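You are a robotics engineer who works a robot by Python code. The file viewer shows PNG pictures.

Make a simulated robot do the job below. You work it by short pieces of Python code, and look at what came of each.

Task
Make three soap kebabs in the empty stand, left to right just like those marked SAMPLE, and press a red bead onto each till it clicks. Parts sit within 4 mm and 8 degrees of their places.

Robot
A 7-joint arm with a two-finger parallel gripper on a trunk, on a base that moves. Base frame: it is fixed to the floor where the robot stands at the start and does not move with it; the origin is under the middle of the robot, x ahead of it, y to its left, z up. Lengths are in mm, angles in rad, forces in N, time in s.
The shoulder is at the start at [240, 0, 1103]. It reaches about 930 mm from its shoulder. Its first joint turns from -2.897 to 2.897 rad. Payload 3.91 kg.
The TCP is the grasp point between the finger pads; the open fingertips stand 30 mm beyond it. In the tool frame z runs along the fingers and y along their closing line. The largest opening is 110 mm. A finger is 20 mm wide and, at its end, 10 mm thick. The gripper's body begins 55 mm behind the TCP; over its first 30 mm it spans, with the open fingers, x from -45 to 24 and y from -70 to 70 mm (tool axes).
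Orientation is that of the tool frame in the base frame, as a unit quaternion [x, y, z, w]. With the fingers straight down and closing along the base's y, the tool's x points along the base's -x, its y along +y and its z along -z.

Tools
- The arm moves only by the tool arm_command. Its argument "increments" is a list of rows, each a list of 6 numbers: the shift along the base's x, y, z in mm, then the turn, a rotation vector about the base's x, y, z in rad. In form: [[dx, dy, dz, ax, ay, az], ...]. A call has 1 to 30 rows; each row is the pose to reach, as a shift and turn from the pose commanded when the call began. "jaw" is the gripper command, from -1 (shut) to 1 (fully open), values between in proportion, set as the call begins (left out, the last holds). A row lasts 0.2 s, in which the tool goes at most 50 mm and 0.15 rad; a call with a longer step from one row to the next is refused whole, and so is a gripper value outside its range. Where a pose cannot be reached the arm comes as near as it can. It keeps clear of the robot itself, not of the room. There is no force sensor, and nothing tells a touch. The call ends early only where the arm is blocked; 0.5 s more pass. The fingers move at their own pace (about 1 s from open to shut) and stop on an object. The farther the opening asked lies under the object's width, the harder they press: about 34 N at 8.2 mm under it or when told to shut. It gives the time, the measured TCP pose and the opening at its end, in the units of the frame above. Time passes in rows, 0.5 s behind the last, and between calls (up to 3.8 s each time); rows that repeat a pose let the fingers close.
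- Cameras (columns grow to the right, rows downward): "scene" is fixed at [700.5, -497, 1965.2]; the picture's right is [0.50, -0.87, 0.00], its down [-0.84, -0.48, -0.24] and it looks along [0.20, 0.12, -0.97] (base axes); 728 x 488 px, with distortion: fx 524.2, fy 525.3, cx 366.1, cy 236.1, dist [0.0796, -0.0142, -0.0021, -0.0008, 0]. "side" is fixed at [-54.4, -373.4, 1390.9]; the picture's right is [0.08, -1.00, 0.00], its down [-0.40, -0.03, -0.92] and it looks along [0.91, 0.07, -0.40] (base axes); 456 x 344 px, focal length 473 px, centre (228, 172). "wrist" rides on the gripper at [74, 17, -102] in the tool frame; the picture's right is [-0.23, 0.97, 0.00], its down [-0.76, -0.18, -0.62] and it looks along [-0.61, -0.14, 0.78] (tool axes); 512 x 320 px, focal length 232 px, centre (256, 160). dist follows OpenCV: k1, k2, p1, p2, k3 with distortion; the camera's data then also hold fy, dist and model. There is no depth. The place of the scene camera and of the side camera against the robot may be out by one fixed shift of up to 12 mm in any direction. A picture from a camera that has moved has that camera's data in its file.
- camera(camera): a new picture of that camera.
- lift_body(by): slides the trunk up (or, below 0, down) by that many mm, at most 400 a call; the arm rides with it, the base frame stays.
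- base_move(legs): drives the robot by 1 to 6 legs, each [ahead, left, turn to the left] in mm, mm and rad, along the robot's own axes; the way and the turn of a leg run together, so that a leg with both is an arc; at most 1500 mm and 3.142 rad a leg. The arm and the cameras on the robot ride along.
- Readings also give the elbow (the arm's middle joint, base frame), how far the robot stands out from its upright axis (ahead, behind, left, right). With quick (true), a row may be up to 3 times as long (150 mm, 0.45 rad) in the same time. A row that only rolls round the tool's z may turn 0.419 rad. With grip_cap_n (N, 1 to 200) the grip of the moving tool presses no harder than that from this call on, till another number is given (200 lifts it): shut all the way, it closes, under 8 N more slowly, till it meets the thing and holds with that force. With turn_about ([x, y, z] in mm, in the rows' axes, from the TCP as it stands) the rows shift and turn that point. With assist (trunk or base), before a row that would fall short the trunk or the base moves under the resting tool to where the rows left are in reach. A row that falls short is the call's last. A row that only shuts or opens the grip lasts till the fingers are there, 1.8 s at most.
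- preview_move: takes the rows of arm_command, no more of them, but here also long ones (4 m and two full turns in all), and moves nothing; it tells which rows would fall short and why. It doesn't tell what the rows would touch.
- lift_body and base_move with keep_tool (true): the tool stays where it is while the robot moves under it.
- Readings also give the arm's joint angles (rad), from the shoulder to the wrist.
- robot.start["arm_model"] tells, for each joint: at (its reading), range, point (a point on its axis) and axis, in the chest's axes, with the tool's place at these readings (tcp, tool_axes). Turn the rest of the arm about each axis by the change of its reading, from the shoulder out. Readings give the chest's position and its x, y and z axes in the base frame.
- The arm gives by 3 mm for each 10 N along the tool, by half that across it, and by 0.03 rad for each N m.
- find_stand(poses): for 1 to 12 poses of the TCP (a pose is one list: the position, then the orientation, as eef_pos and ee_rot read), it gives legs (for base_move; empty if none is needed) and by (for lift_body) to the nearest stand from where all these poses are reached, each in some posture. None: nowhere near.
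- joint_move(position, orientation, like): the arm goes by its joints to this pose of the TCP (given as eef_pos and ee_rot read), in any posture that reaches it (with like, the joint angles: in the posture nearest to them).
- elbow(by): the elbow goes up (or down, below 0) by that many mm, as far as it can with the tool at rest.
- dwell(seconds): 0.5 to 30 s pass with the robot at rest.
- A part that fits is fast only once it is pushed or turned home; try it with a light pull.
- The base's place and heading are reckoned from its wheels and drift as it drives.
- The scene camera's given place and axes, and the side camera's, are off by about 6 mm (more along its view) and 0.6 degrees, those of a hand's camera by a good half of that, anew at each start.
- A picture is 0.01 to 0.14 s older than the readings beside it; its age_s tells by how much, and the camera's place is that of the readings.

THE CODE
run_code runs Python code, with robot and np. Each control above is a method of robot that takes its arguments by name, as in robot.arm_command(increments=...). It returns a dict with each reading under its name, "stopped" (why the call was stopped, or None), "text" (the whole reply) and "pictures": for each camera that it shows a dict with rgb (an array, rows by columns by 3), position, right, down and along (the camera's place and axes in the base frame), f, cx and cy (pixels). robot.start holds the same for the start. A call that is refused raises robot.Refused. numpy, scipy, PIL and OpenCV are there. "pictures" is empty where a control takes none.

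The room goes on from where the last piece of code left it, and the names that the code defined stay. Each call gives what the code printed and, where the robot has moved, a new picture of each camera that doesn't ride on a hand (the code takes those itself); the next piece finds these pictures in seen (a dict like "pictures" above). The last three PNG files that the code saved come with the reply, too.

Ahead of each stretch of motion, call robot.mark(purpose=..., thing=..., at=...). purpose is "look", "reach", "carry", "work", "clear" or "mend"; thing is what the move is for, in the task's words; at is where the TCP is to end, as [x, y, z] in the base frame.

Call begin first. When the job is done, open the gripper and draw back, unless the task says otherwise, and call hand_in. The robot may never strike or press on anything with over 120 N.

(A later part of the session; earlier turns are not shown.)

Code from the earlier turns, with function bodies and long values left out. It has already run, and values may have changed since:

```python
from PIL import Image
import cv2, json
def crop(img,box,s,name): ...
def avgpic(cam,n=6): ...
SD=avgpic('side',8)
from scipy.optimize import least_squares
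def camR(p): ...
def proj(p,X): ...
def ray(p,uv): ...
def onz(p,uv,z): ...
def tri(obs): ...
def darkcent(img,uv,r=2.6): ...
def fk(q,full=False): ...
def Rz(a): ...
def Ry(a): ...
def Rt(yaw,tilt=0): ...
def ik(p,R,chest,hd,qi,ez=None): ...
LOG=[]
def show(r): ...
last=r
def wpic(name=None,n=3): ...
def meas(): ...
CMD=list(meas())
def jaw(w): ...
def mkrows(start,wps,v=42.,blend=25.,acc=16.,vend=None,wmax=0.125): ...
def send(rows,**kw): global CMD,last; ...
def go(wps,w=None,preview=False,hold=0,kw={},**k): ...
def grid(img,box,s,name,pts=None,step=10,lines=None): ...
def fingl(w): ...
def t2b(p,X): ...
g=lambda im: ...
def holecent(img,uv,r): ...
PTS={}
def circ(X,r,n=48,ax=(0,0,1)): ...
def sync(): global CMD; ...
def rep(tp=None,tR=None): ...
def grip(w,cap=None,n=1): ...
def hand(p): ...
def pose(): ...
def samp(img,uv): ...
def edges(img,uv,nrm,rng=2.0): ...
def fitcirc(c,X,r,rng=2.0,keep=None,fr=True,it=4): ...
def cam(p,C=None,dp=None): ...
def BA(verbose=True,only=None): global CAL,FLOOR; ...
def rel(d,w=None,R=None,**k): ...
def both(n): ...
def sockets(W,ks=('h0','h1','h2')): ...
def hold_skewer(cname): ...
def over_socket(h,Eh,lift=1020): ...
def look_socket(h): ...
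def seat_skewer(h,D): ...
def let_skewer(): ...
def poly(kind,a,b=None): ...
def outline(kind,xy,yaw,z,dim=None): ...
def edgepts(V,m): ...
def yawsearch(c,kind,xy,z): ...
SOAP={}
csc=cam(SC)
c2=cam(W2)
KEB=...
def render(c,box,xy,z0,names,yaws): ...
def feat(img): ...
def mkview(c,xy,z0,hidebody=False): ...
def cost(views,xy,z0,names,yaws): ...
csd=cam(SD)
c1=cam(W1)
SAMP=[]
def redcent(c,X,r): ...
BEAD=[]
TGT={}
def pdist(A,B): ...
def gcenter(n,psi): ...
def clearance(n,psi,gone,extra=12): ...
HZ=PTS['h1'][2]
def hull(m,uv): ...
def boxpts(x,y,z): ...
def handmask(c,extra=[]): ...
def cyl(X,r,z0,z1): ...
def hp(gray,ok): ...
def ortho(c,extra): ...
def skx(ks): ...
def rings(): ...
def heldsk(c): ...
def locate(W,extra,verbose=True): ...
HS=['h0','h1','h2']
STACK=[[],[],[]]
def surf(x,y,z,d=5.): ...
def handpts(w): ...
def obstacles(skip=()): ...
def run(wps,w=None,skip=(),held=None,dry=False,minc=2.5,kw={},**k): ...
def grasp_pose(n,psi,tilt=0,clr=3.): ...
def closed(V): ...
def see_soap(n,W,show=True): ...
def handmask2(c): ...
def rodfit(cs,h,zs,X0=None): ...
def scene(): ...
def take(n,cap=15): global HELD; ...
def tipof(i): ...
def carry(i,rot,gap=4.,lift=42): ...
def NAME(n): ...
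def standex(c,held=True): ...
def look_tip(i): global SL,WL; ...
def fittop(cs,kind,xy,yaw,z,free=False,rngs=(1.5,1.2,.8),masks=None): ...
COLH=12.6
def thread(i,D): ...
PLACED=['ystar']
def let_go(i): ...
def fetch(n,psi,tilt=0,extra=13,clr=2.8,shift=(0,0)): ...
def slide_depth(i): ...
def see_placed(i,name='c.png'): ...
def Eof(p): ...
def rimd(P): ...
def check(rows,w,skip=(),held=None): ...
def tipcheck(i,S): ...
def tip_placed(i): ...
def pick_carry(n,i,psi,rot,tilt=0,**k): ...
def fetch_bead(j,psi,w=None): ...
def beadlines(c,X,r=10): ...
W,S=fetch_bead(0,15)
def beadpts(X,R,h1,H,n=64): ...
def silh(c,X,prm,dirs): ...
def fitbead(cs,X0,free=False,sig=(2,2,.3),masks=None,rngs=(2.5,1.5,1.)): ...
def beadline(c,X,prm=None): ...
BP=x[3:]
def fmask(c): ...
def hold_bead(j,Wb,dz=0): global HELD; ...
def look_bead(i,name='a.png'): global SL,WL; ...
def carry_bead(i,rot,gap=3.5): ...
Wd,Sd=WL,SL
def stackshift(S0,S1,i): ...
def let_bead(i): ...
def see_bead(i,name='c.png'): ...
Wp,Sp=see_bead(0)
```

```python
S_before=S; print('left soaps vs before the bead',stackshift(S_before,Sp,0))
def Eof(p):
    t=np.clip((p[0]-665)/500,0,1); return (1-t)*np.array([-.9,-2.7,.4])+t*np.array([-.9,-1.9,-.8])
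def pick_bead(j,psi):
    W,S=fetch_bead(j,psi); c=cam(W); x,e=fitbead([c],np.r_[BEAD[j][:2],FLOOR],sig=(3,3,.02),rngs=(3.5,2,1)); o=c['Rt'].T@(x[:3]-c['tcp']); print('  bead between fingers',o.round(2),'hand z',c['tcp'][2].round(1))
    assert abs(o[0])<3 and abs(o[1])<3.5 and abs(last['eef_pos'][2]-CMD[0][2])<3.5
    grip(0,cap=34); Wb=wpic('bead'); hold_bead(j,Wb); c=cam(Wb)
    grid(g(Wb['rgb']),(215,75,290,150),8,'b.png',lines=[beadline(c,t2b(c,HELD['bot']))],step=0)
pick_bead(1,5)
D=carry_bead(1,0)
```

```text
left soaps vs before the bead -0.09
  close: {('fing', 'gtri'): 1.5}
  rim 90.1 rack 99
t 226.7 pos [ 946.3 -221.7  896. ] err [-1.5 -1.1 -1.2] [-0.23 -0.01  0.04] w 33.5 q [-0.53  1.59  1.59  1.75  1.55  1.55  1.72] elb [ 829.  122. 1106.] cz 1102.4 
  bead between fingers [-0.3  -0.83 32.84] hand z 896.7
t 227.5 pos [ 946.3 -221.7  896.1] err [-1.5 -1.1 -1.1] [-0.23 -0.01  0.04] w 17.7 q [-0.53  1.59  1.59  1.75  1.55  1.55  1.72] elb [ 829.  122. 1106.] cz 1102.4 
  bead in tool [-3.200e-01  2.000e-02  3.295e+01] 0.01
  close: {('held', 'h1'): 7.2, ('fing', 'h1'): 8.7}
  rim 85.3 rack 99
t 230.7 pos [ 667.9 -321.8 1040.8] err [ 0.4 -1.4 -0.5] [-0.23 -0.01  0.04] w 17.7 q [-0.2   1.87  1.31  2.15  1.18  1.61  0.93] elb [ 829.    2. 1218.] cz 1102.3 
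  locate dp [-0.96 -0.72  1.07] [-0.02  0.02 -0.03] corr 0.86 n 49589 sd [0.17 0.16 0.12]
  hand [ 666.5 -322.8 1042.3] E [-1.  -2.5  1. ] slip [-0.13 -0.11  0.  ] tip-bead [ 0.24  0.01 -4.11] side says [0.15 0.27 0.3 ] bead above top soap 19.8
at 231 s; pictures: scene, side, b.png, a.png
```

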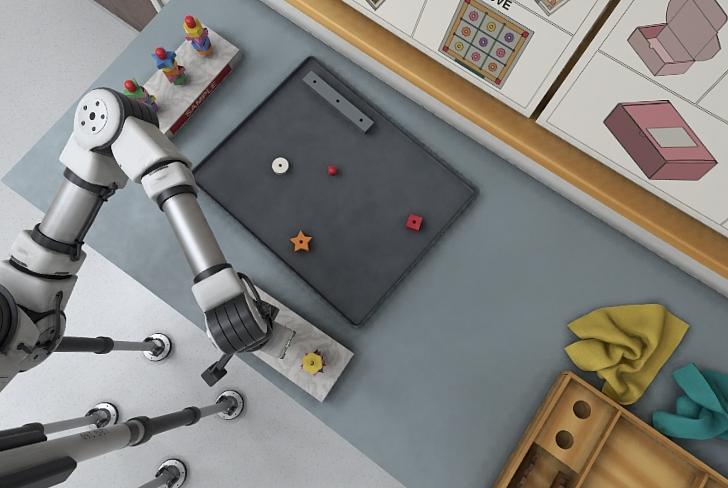

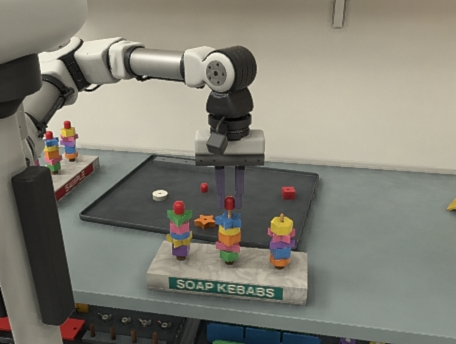

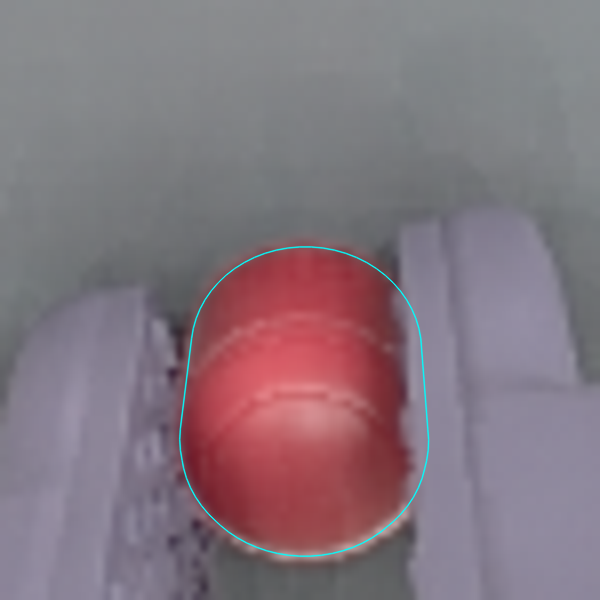

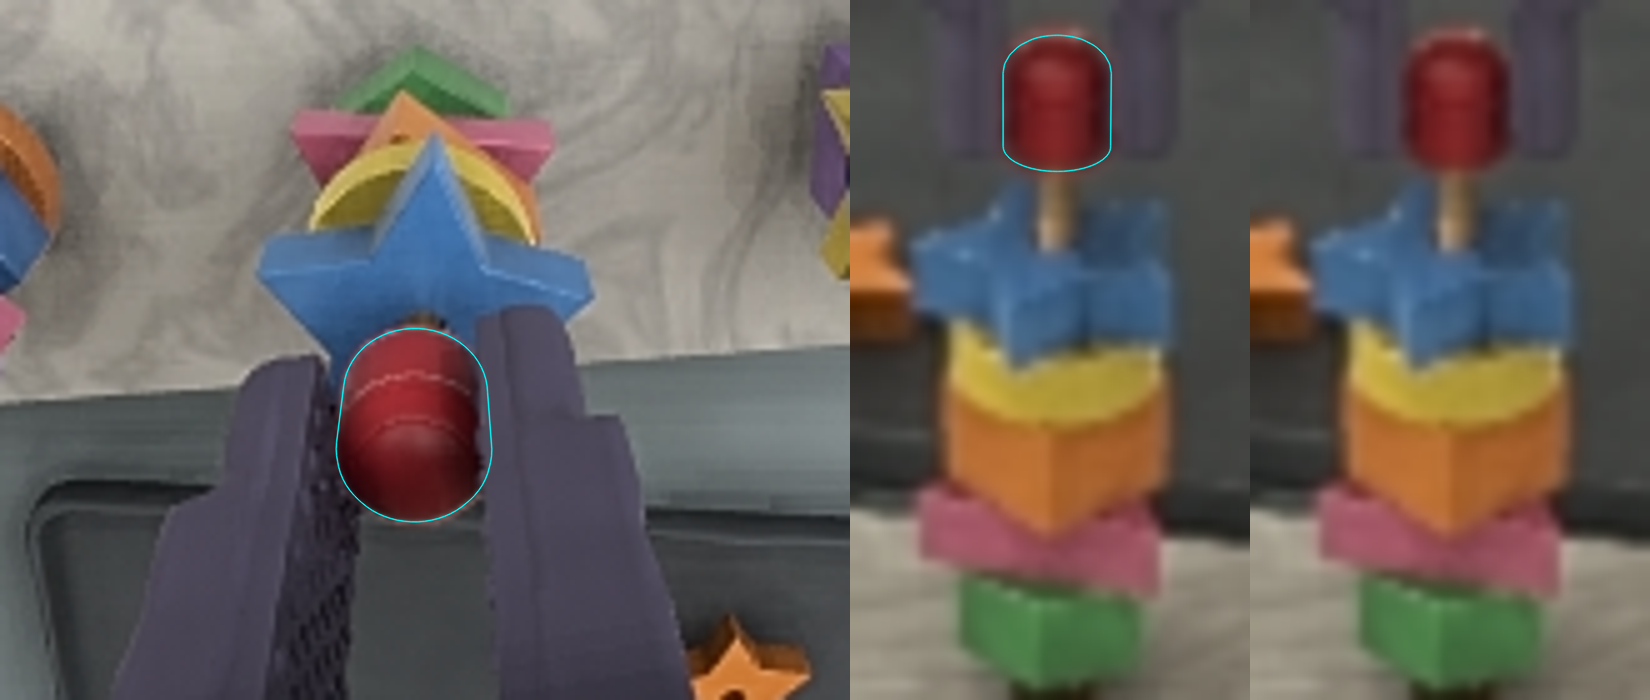

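```python
def press_bead(i,D):
    global Sd
    S0=SL; side=['left','middle','right'][i]; h=-D[2]; assert np.abs(D[:2]).max()<2.2 and 1.2<h<7
    robot.mark(purpose='work',thing='press the red bead onto the %s skewer'%side,at=(np.array(last['eef_pos'])-[0,0,h+14]).round(1).tolist())
    send([[D[0],D[1],-z,0,0,0] for z in(h*.4,h+.5,h+5,h+10,h+14.5,h+18,h+21)])
    D2=look_bead(i,'b.png'); Sd=SL; print('  soaps vs before',stackshift(S0,SL,i))
    assert D2[2]>12.5
    robot.mark(purpose='work',thing='light pull on the %s red bead'%side,at=(np.array(last['eef_pos'])+[0,0,4]).round(1).tolist())
    send([[0,0,5,0,0,0],[0,0,9,0,0,0],[0,0,10.5,0,0,0]]); look_bead(i); r_=stackshift(S0,SL,i); print('  soaps rose',r_); return r_
rose=press_bead(1,D*[1,0,1]+[0,-.1,0])
```

```text
t 232.5 pos [ 667.6 -322.7 1023.2] err [-0.2 -2.2  7.1] [-0.34 -0.01 -0.07] w 18.0 q [-0.19  1.85  1.35  2.18  1.22  1.58  0.92] elb [ 832.   -2. 1210.] cz 1102.8 
  locate dp [-1.26 -0.72  0.93] [-0.01  0.01 -0.01] corr 0.86 n 50175 sd [0.15 0.14 0.11]
  hand [ 666.1 -323.2 1023.6] E [-1.6 -2.8  7.5] slip [ 0.85 -0.21  0.  ] tip-bead [-0.42  0.59 14.55] side says [-0.83  0.56  1.66] bead above top soap 1.1
  soaps vs before -0.5
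t 233.4 pos [ 666.5 -322.  1025.7] err [-1.3 -1.5 -0.9] [-0.23  0.1   0.04] w 17.4 q [-0.2   1.85  1.34  2.17  1.21  1.59  0.92] elb [8.30e+02 1.00e+00 1.21e+03] cz 1102.9 
  locate dp [-0.76 -1.05  0.31] [ 0.01 -0.01 -0.06] corr 0.86 n 49869 sd [0.15 0.14 0.11]
  hand [ 666.4 -323.3 1025.8] E [-1.3 -2.8 -0.9] slip [ 1.1  -0.26  0.  ] tip-bead [-0.86  0.59 12.4 ] side says [-1.07  0.47  1.72] bead above top soap 3.3
  soaps rose 1.79
at 233 s; pictures: scene, side, b.png, a.png
```

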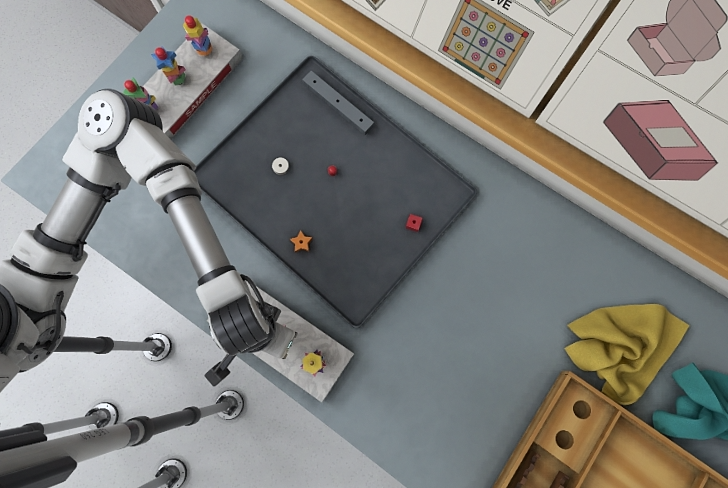

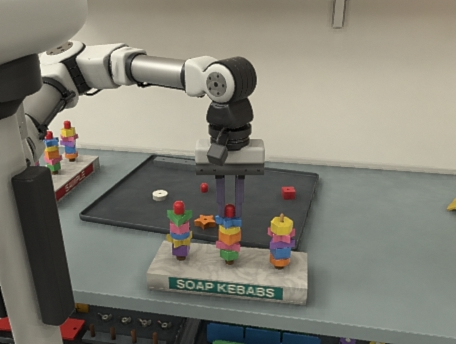

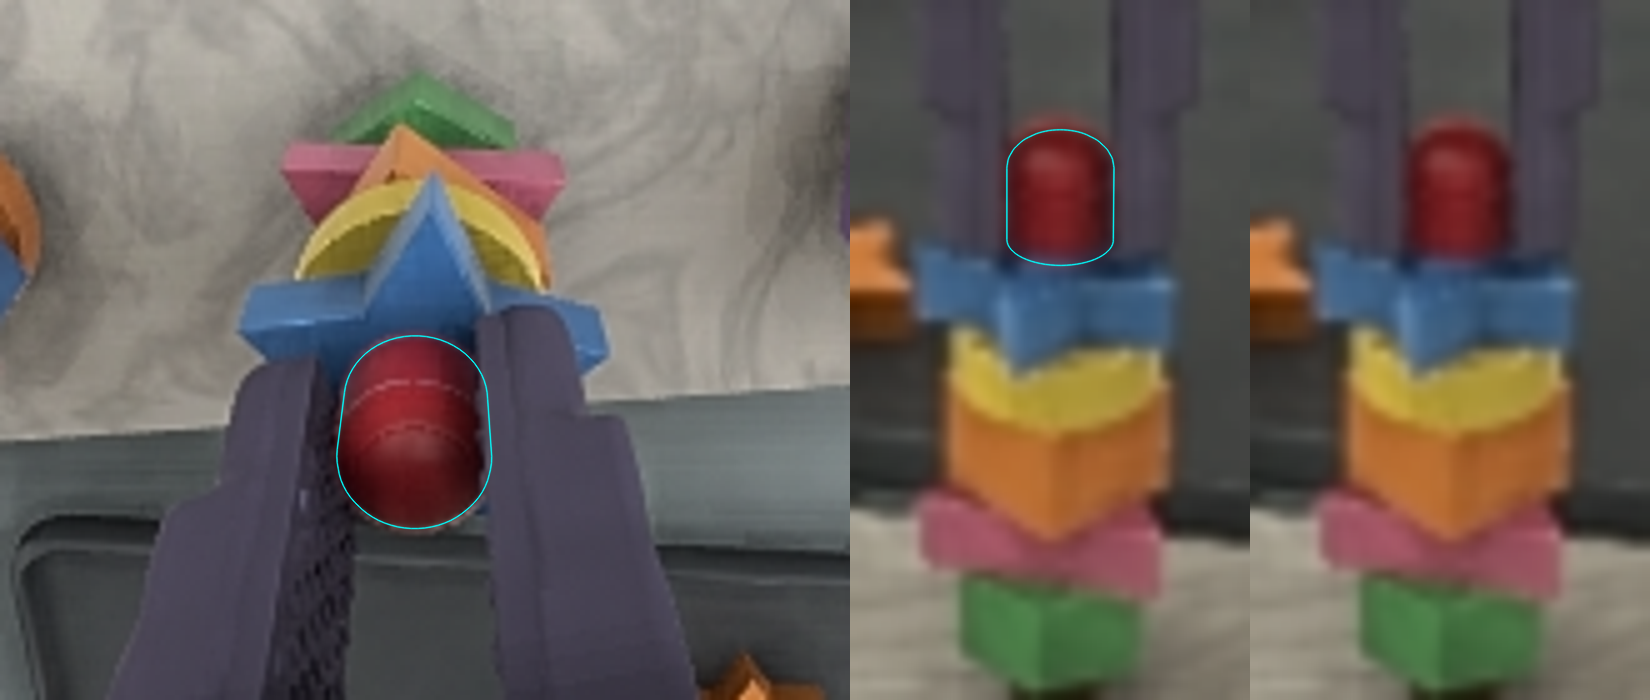

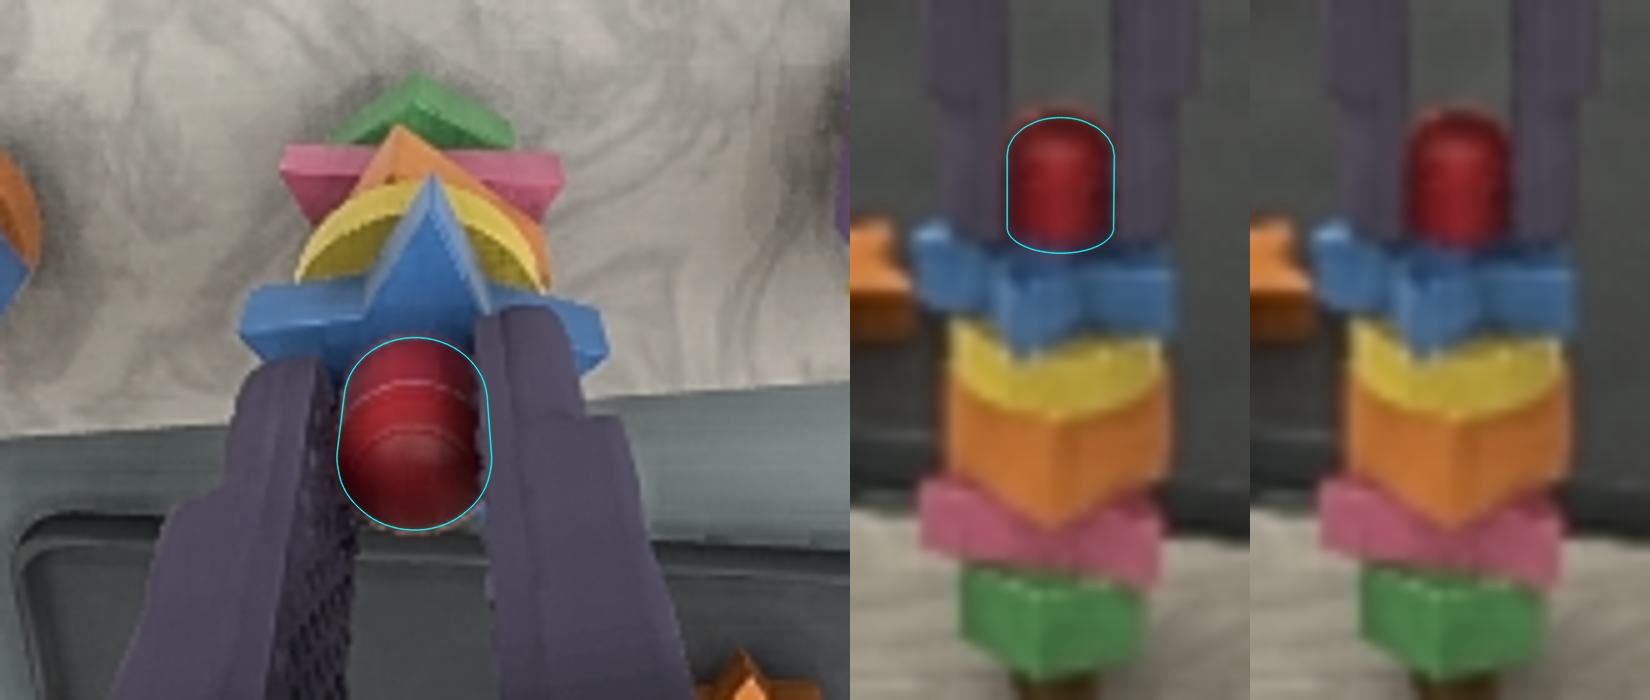

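```python
robot.mark(purpose='work',thing='seat the middle kebab again',at=[667,-323.2,1023])
send([[0.2,0.2,-2,0,0,0],[0.2,0.2,-3.2,0,0,0]])
let_bead(1); Wp,Sp=see_bead(1); print('middle soaps vs before',stackshift(S_before,Sp,1))
pick_bead(2,5)
D=carry_bead(2,0)
```

```text
t 234.0 pos [ 667.2 -321.2 1023.5] err [-0.8 -0.9  0.1] [-0.12  0.11  0.04] w 17.4 q [-0.2   1.85  1.35  2.18  1.22  1.59  0.92] elb [ 832.   -0. 1208.] cz 1103.0 
t 234.8 pos [ 667.8 -321.6 1022.4] err [-0.2 -1.3 -1. ] [-0.23  0.1   0.04] w 33.8 q [-0.2   1.85  1.35  2.18  1.22  1.58  0.92] elb [8.310e+02 1.000e+00 1.206e+03] cz 1102.9 
  locate dp [-0.84 -1.31  0.05] [-0.02  0.   -0.01] corr 0.85 n 47723 sd [0.15 0.14 0.12]
  bead at [ 0.9   0.36 96.03] top soap [2.06 0.63] yaw off 1.1 hand [ 667.4 -322.6 1022.4]
middle soaps vs before 0.06
  close: {('fing', 'bstar'): 4.3}
  rim 99 rack 95.8
t 238.2 pos [1028.6 -228.2  897.6] err [-0.3 -1.6  0.2] [ 0.   -0.11 -0.07] w 33.8 q [-0.42  1.58  1.59  1.42  1.56  1.56  1.94] elb [ 839.   80. 1106.] cz 1102.9 
  bead between fingers [ 0.81 -0.54 33.99] hand z 897.9
t 238.9 pos [1028.6 -228.1  897.8] err [-0.3 -1.5  0.4] [ 0.   -0.11 -0.07] w 17.6 q [-0.42  1.58  1.59  1.42  1.56  1.56  1.94] elb [ 839.   80. 1106.] cz 1103.0 
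  bead in tool [ 0.46 -0.07 34.15] 0.01
  close: {('held', 'h2'): 7.3, ('fing', 'h2'): 9.6}
  rim 99 rack 96.5
t 242.7 pos [ 660.6 -413.6 1042.4] err [-1.5 -3.2 -0.1] [ 0.   -0.11 -0.07] w 17.6 q [0.06 1.86 1.4  1.9  1.25 1.64 0.94] elb [ 819.  -90. 1211.] cz 1104.2 
  locate dp [ 0.08 -0.22  0.61] [ 0.01 -0.02  0.04] corr 0.85 n 40506 sd [0.18 0.15 0.19]
  hand [ 660.6 -414.  1043.3] E [-1.5 -3.5  0.8] slip [0.07 0.2  0.  ] tip-bead [ 0.43  0.65 -3.93] side says [-0.04 -0.1   0.39] bead above top soap 19.6
at 243 s; pictures: scene, side, c.png, b.png, a.png
```

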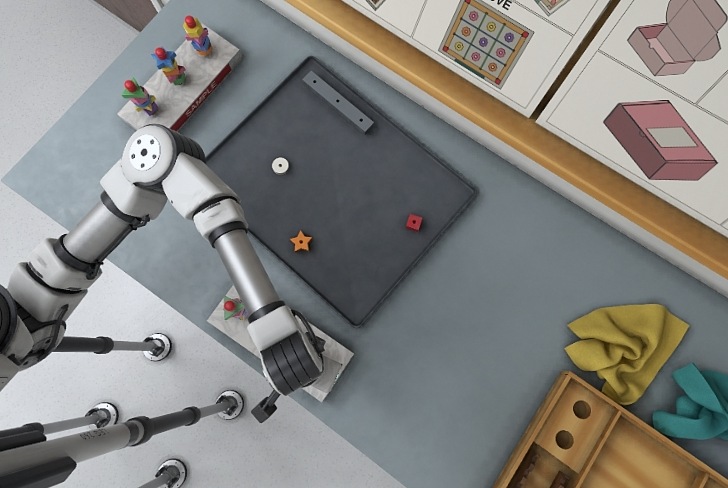

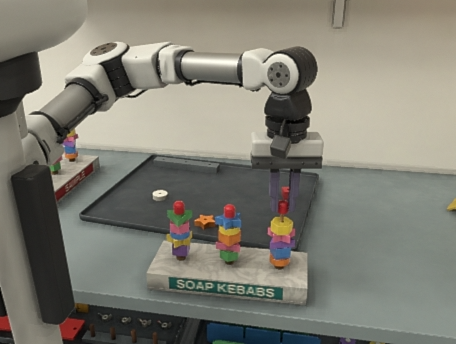

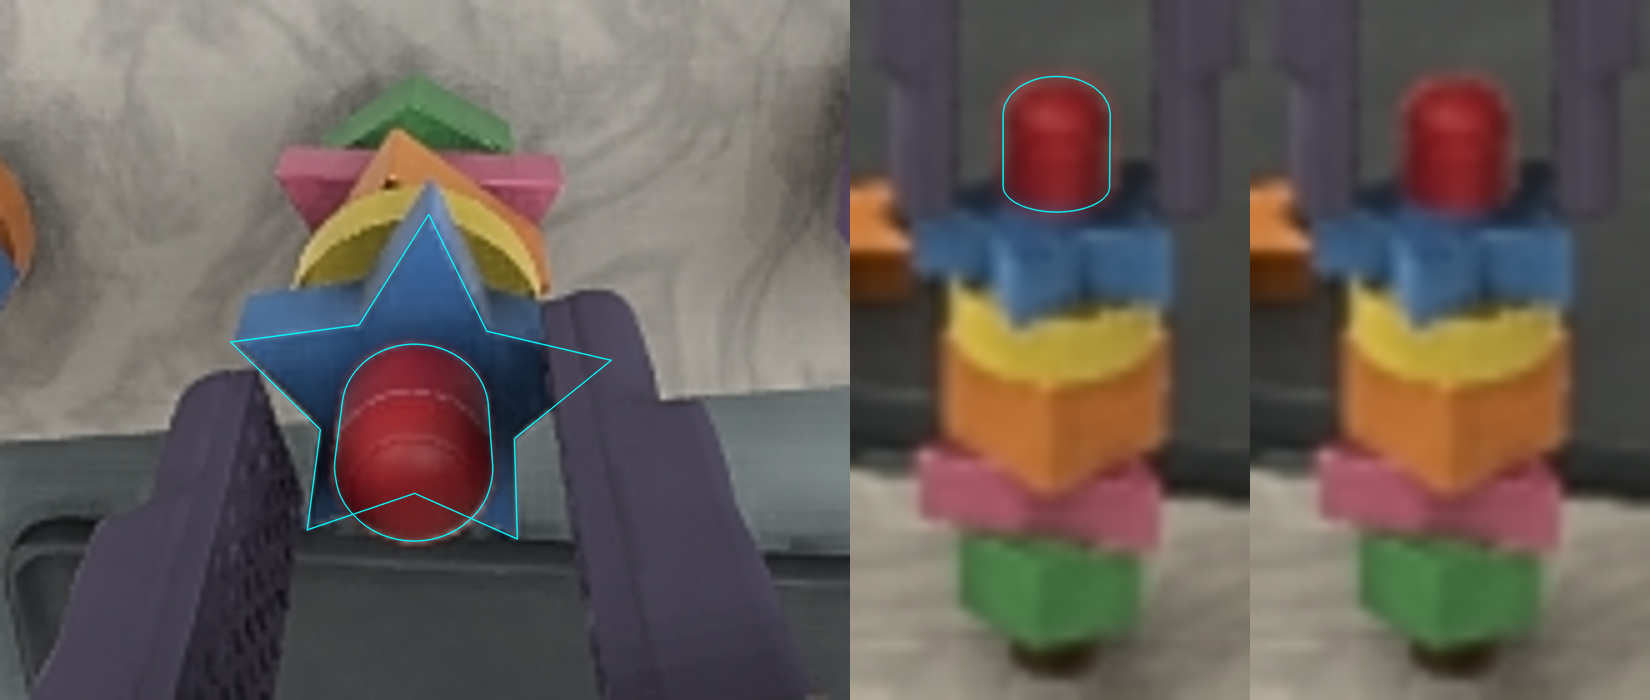

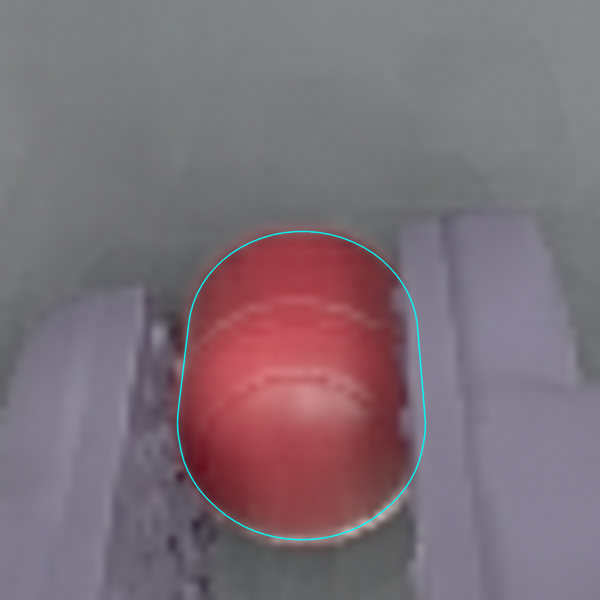

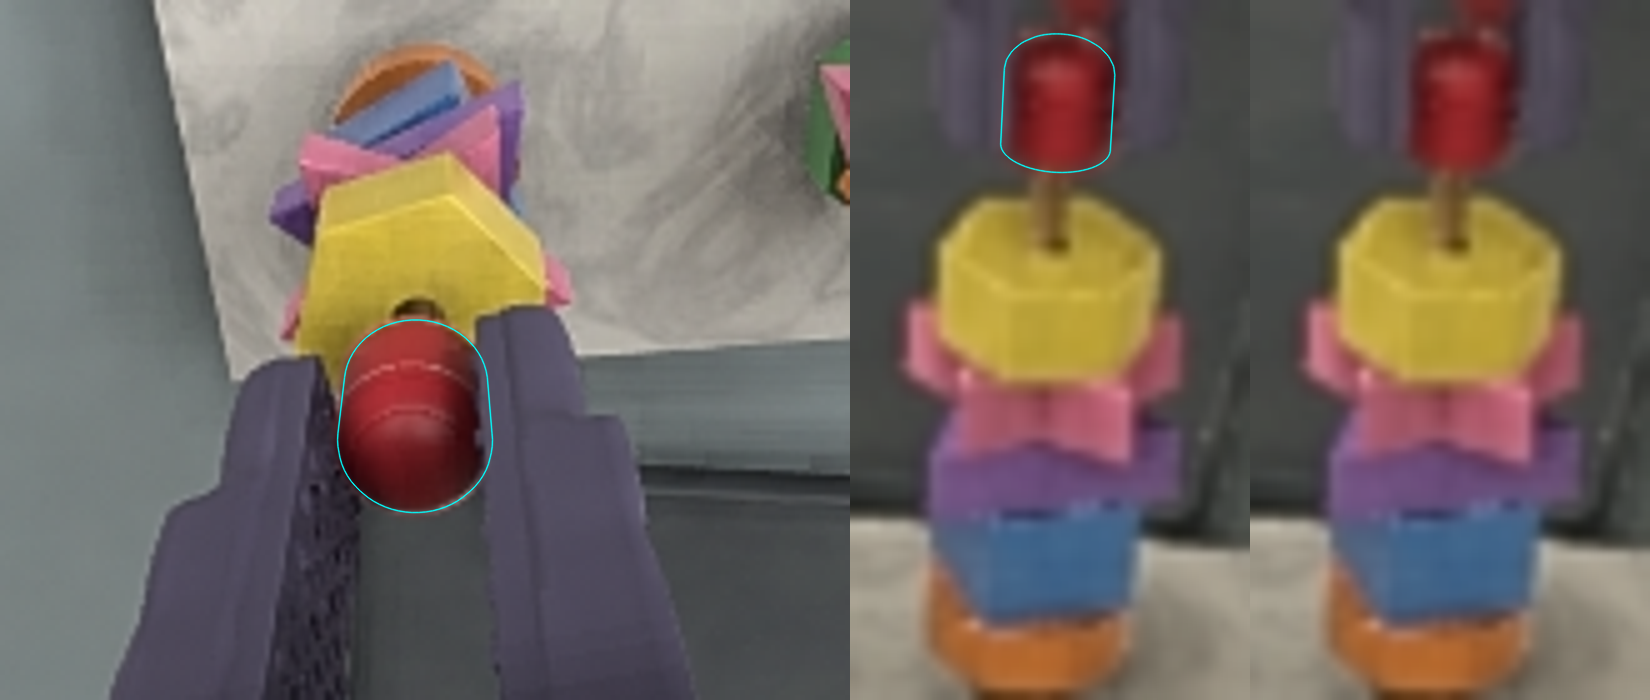

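```python
rose=press_bead(2,D)
```

```text
t 244.5 pos [ 662.2 -412.7 1025.6] err [-0.4 -2.9  8.1] [-0.33 -0.24 -0.19] w 17.6 q [0.06 1.83 1.42 1.92 1.28 1.61 0.94] elb [ 821.  -90. 1203.] cz 1103.9 
  locate dp [-0.23 -1.2  -0.14] [-0.01 -0.01  0.09] corr 0.86 n 40223 sd [0.16 0.13 0.17]
  hand [ 661.6 -413.1 1025.5] E [-0.9 -3.3  7.9] slip [ 0.44 -0.07 -0.  ] tip-bead [-1.01  0.21 13.88] side says [-0.41  0.08  1.03] bead above top soap 1.8
  soaps vs before -0.03
t 245.5 pos [ 661.3 -411.8 1027.9] err [-1.3 -2.  -0.1] [-0.11 -0.12 -0.07] w 17.6 q [0.06 1.84 1.42 1.91 1.27 1.62 0.94] elb [ 821.  -86. 1205.] cz 1103.6 
  locate dp [-0.35 -1.79  0.27] [-0.01 -0.   -0.  ] corr 0.86 n 40402 sd [0.16 0.14 0.18]
  hand [ 661.7 -413.2 1028.2] E [-0.9 -3.4  0.2] slip [ 0.79 -0.05  0.  ] tip-bead [-1.33  0.17 11.14] side says [-0.75  0.06  2.02] bead above top soap 4.6
  soaps rose 2.52
at 246 s; pictures: scene, side, b.png, a.png
```

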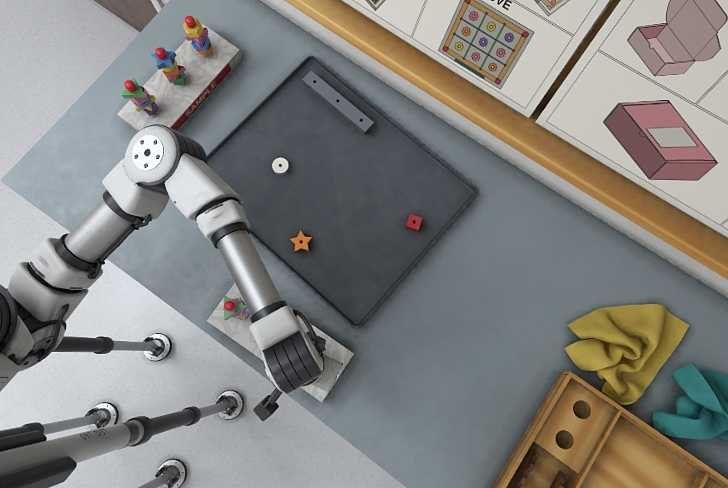

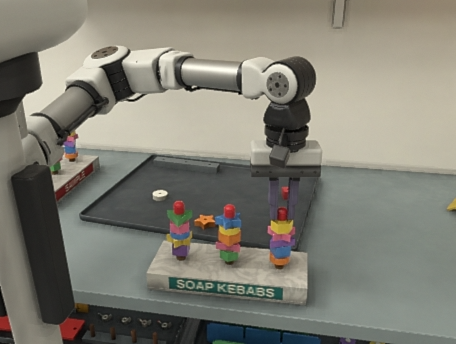

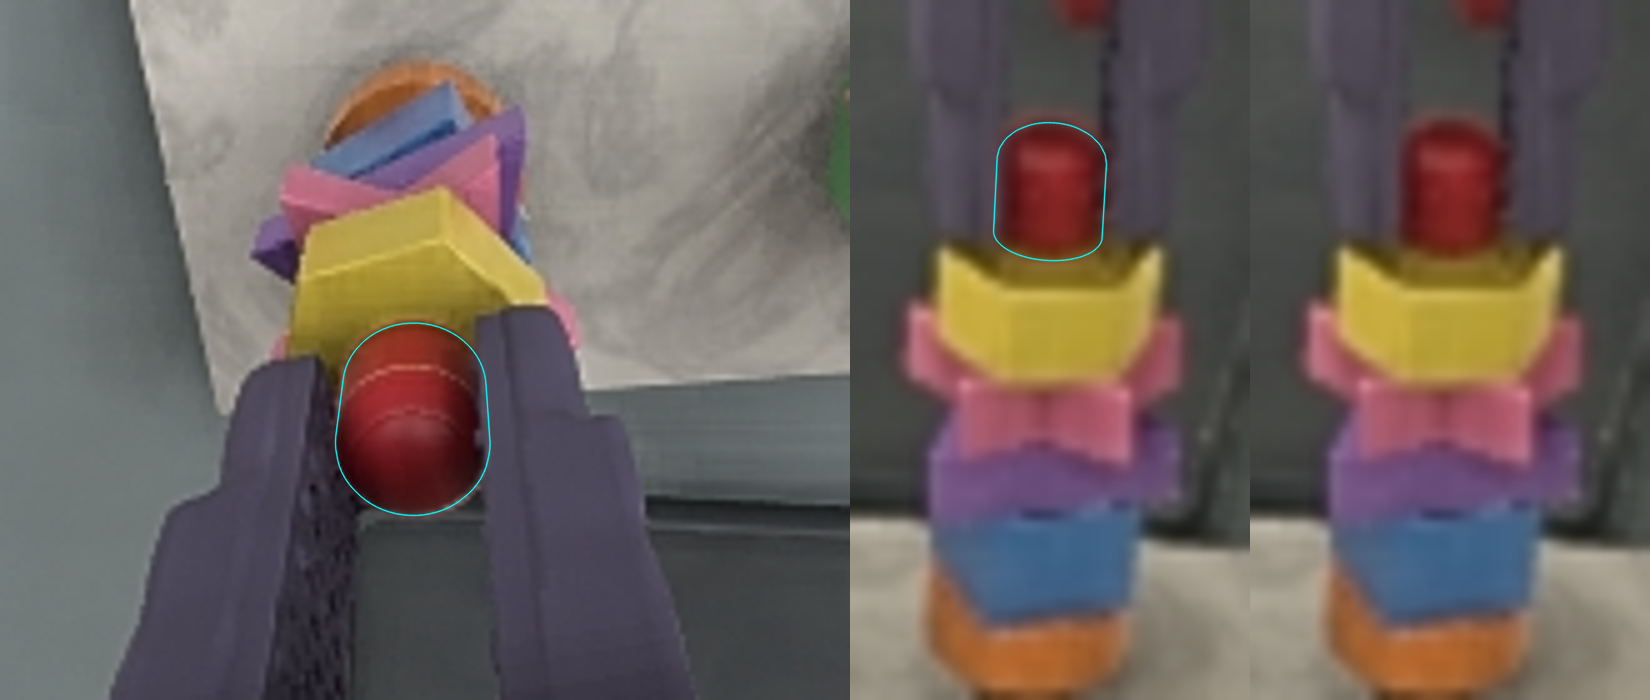

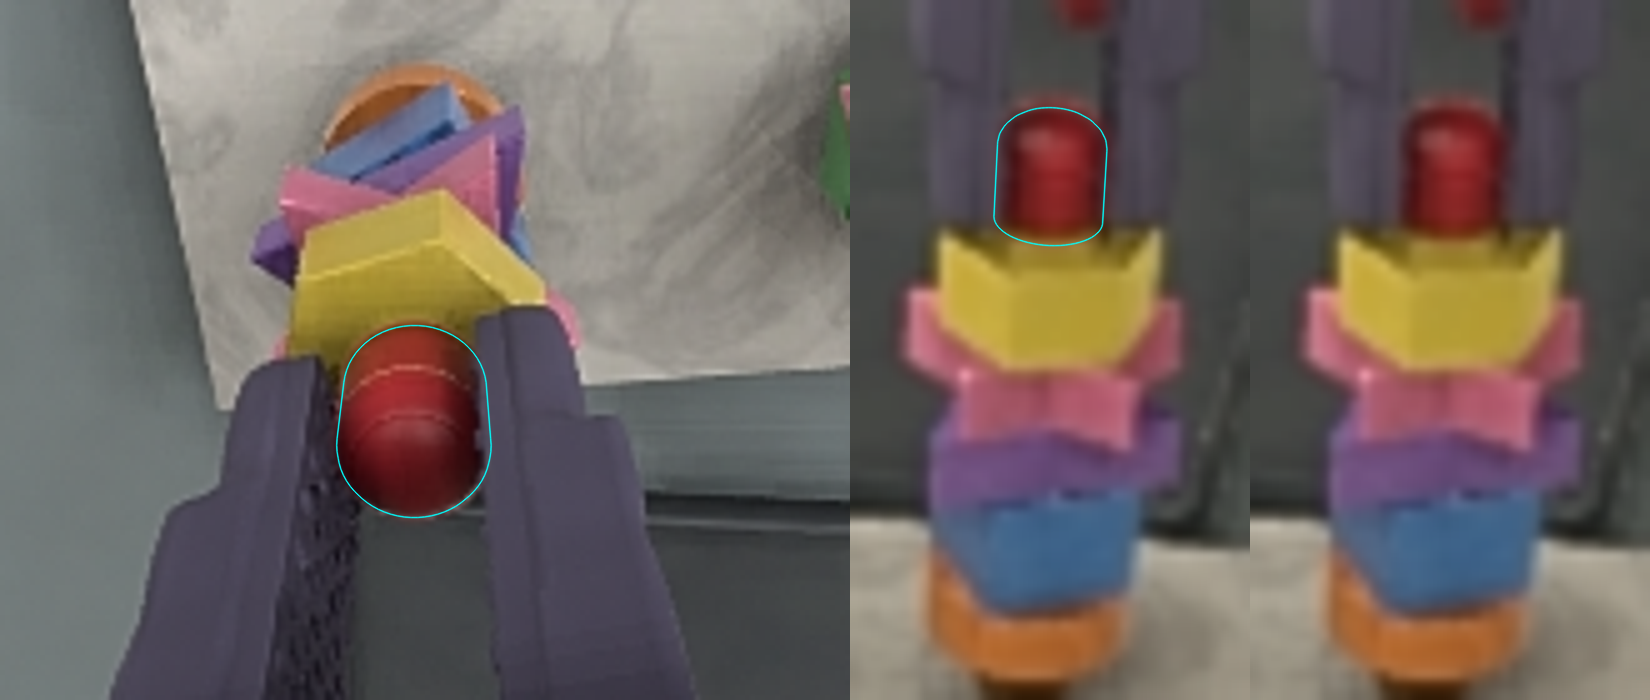

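```python
robot.mark(purpose='work',thing='seat the right kebab again',at=[660.6,-413.3,1025])
send([[-.3,0,-2,0,0,0],[-.4,0,-3.4,0,0,0]])
let_bead(2); Wp,Sp=see_bead(2); print('right soaps vs before',stackshift(S_before,Sp,2))
robot.mark(purpose='clear',thing='the finished kebabs',at=[850,-230,1140])
p0=CMD[0]+Eof(CMD[0])
run([(np.r_[p0[:2],1095],CMD[1]),((850,-230,1140),Rt(0))],w=110,skip=('bead2',),minc=1.,blend=[30],acc=13)
SCf=scene(); SDf=avgpic('side',6); SDf['name']='side'; cf,df=cam(SCf),cam(SDf); out=[]
for i,names in enumerate(KEB):
    xy=PTS[HS[i]][:2]; views=[mkview(cf,xy,910.),mkview(df,xy,910.)]; yaws=np.array([TGT[n] for n in names]); y0=yaws.copy()
    for j in range(5):
        if names[j][1:]=='disc': continue
        ys=y0[j]+np.arange(-10,10.1,1); yaws[j]=ys[np.argmin([cost(views,xy,910.,names,np.r_[yaws[:j],y,yaws[j+1:]]) for y in ys])]
    xb,e=fitbead([cf,df],tipof(i)-[0,0,12],sig=(3,3,3),rngs=(1.5,1,1))
    print(i,dict(zip(names,(yaws-y0).round(0).tolist())),'bead',(xb[:3]-PTS[HS[i]]).round(1),'stack vs before',stackshift(S_before,SDf,i))
for k in('wdisc','ostar','rcube'):
    x,e=fittop([cf],k[1:],SOAP[k]['xy'],SOAP[k]['yaw'],PTS[k][2]); print(k,(x[:2]-SOAP[k]['xy']).round(1))
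a=grid(SD['rgb'],(5,110,105,210),7,None,step=0); b=grid(SDf['rgb'],(150,190,315,290),7,None,step=0); Image.fromarray(np.hstack([a,b])).save('a.png')
a=grid(SCf['rgb'],(100,0,260,160),4,None,step=0); b=grid(SCf['rgb'],(200,260,360,420),4,None,step=0); Image.fromarray(np.hstack([a,b])).save('b.png')
```

```text
t 246.3 pos [ 661.9 -412.7 1025.5] err [-0.3 -2.9  0.9] [-0.11 -0.12  0.04] w 17.6 q [0.06 1.84 1.42 1.92 1.27 1.62 0.94] elb [ 820.  -87. 1204.] cz 1103.8 
t 246.8 pos [ 660.6 -413.2 1024. ] err [-1.6 -3.4 -0.6] [-0.11 -0.12  0.04] w 33.9 q [0.06 1.83 1.42 1.92 1.28 1.62 0.94] elb [ 820.  -87. 1204.] cz 1103.7 
  locate dp [ 0.22 -0.57  0.5 ] [ 0.04 -0.01 -0.02] corr 0.85 n 39308 sd [0.16 0.13 0.18]
  bead at [ 3.000e-01 -3.000e-02  9.608e+01] top soap [ 0.34 -0.85] yaw off 0.8 hand [ 661.2 -413.7 1024.3]
right soaps vs before -0.06
  close: {('fing', 'bstar'): 5.5, ('fing', 'bead1'): 7.2}
  rim 99 rack 99
t 249.5 pos [ 849.3 -230.5 1139.4] err [-1.6 -2.9 -0.6] [ 0.23 -0.11 -0.11] w 109.9 q [-0.53  1.91  1.18  1.82  1.13  1.84  1.61] elb [ 802.  112. 1233.] cz 1103.2 
0 {'vcube': 6.0, 'ystar': -2.0, 'bdisc': 0.0, 'phex': -3.0, 'gtri': 1.0} bead [-0.6  0.5 96.5] stack vs before -0.08
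1 {'ghex': 0.0, 'ptri': 2.0, 'ocube': 1.0, 'ydisc': 0.0, 'bstar': 0.0} bead [ 0.4  0.5 96.3] stack vs before 0.05
2 {'odisc': 0.0, 'bcube': -2.0, 'vtri': -1.0, 'pstar': 0.0, 'yhex': 2.0} bead [-0.7  0.6 97.4] stack vs before -0.1
wdisc [ 0.6 -0.2]
ostar [0.3 0.2]
rcube [ 0.2 -0.1]
at 250 s; pictures: scene, side, c.png, a.png, b.png
```

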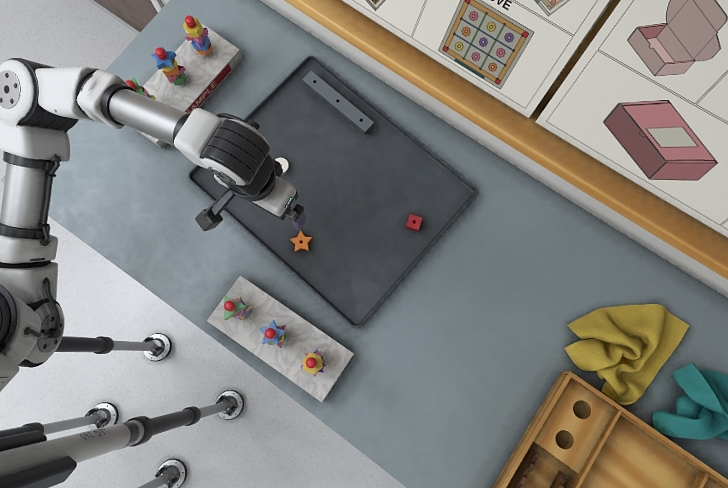

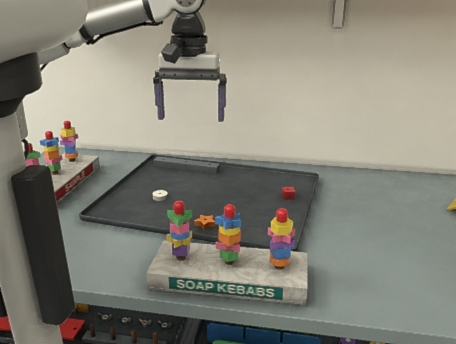

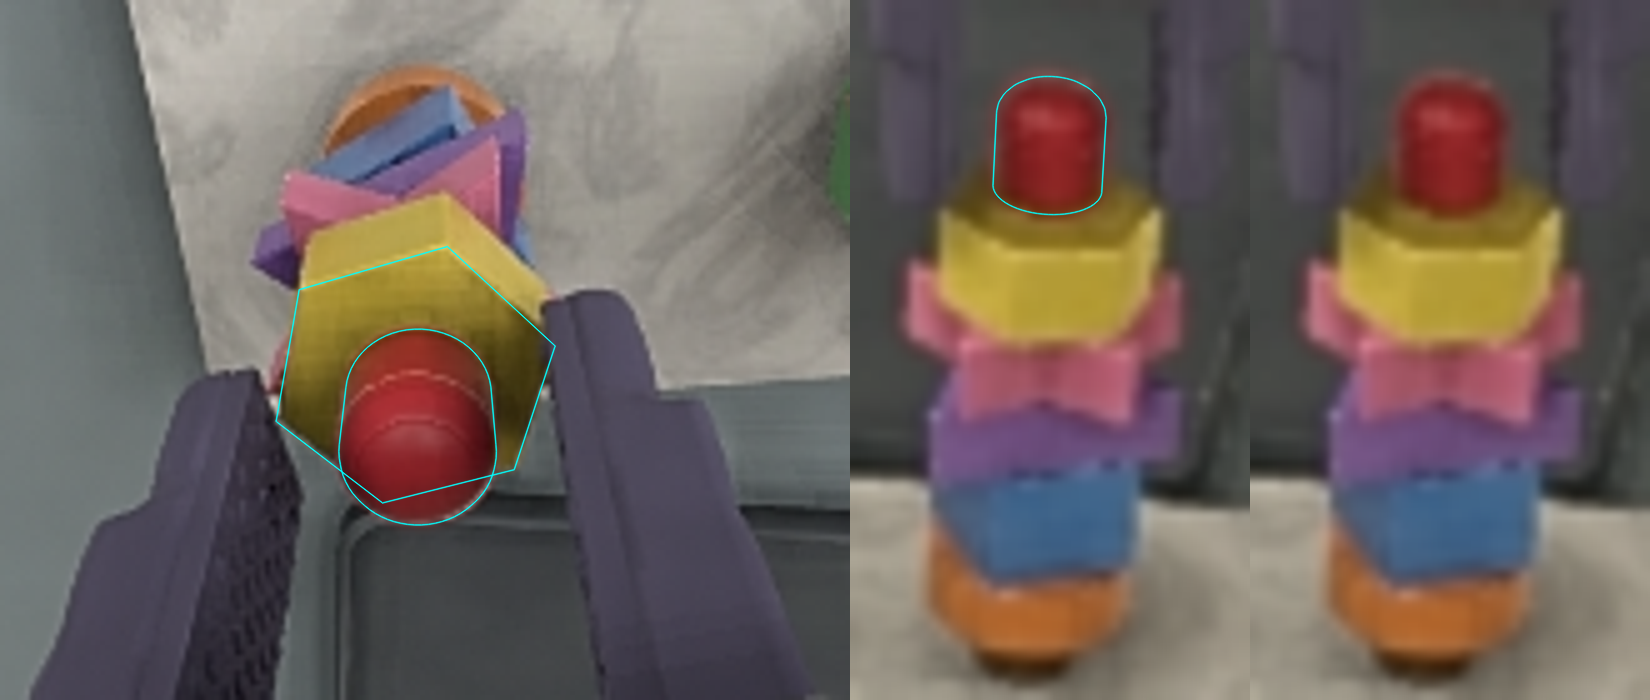

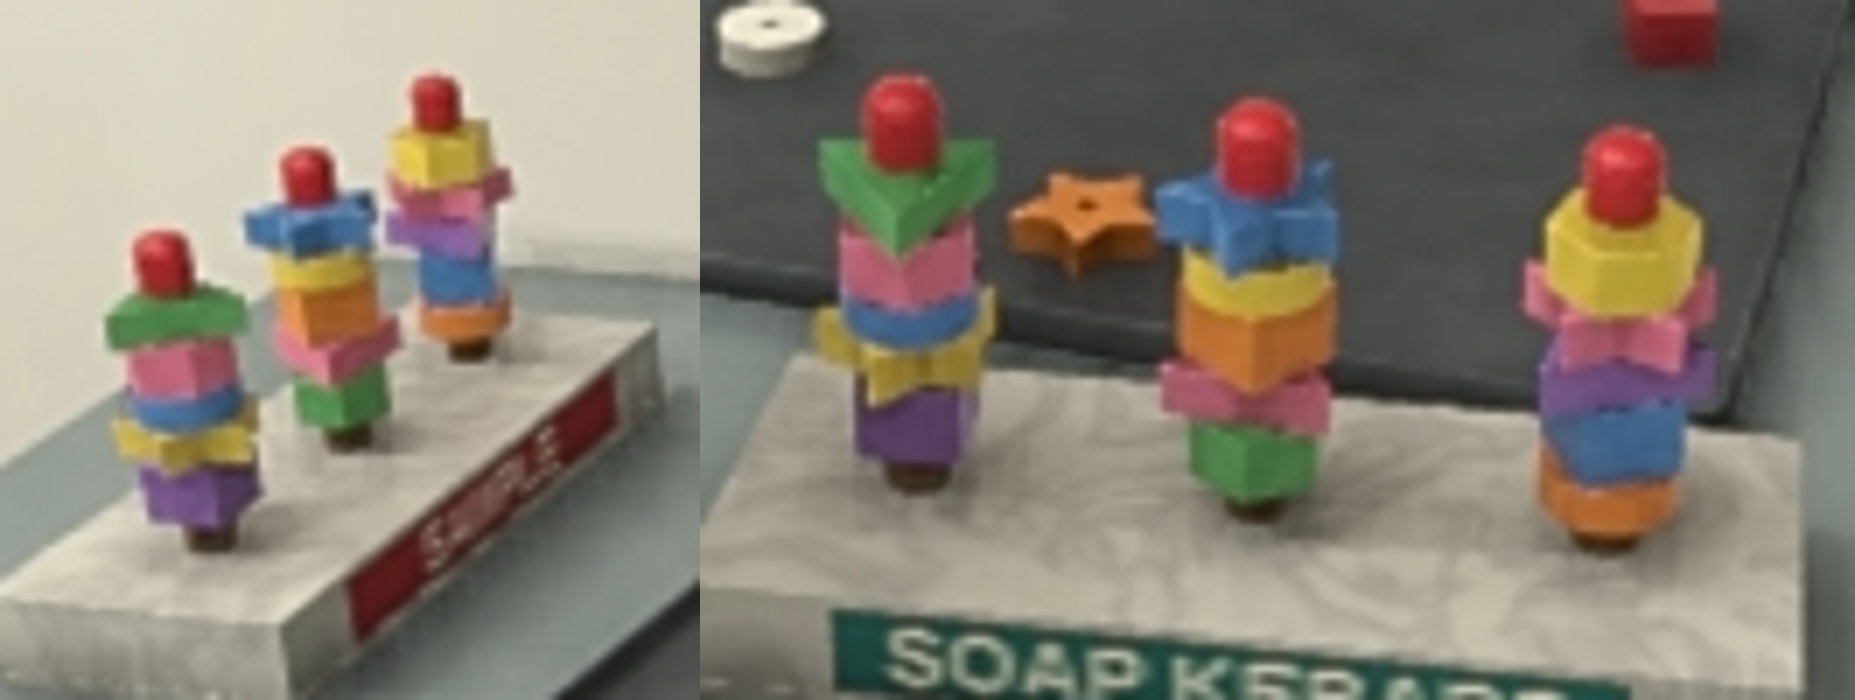

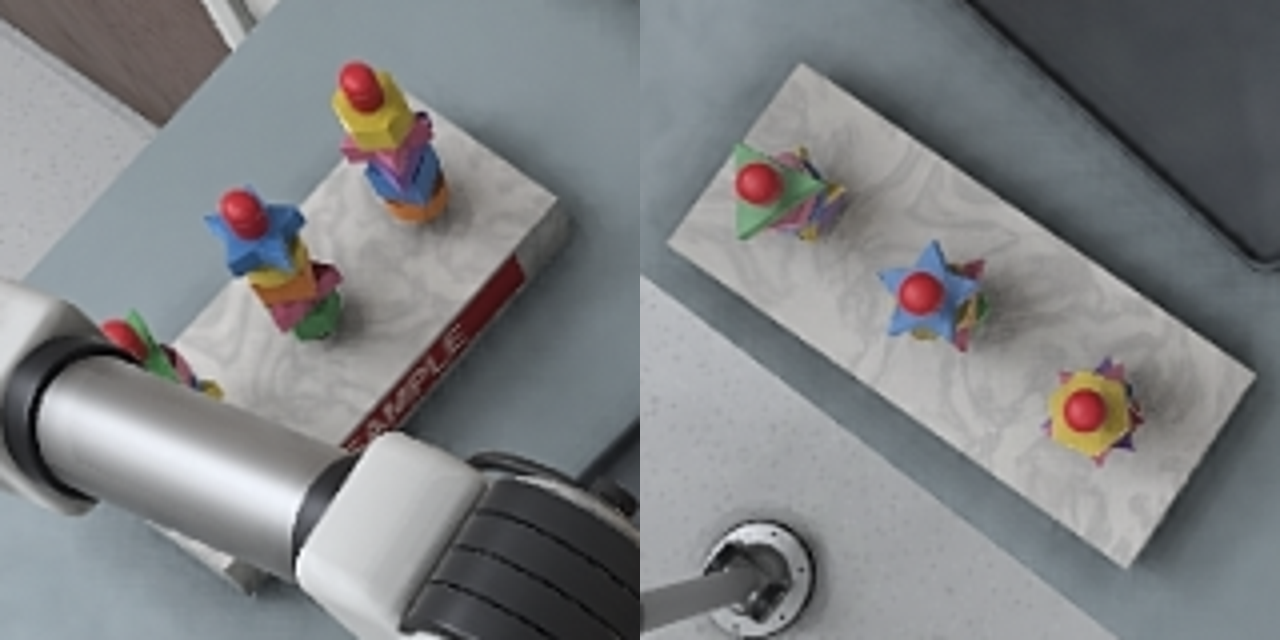

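```python
bp=[p for p in LOG if p['name']=='wbplaced']; names=KEB[0]; xy=PTS['h0'][:2]
views=[mkview(cam(p),xy,910.,True) for p in bp[:2]]; yaws=np.array([TGT[n] for n in names]); y0=yaws.copy()
for j in (4,3,1,0):
    ys=y0[j]+np.arange(-10,10.1,1); yaws[j]=ys[np.argmin([cost(views,xy,910.,names,np.r_[yaws[:j],y,yaws[j+1:]]) for y in ys])]
print(dict(zip(names,(yaws-y0).round(0).tolist())))
c=cam(bp[0]); grid(bp[0]['rgb'],(210,45,300,110),10,'a.png',step=0,lines=[proj(c,closed(outline('cube',xy,TGT['vcube'],HZ+COLH)))])
```

```text
{'vcube': 0.0, 'ystar': -1.0, 'bdisc': 0.0, 'phex': -3.0, 'gtri': -3.0}
at 250 s; pictures: a.png
```

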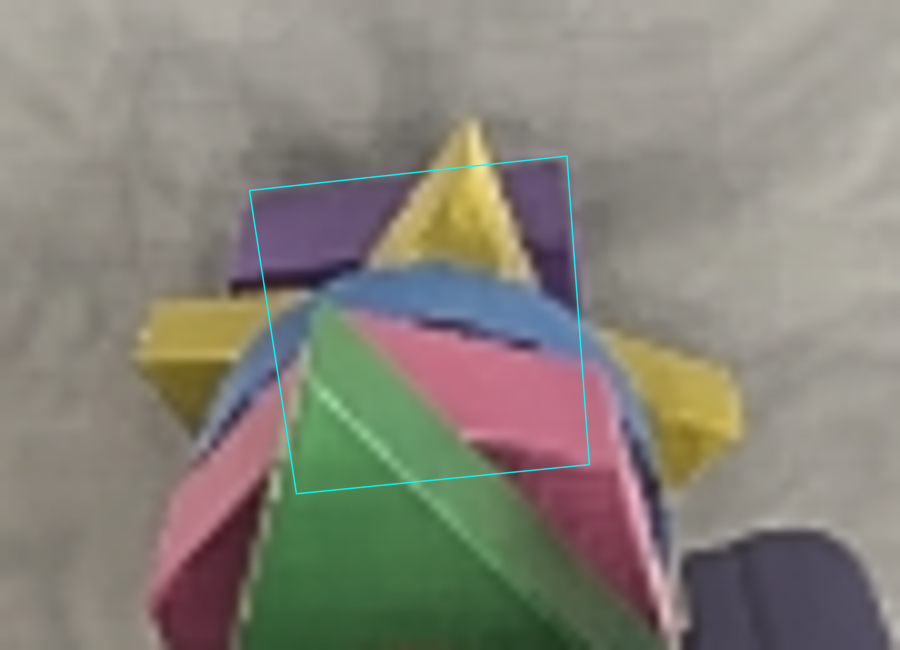

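Request:
hand_in()

```text
Handed in.
```

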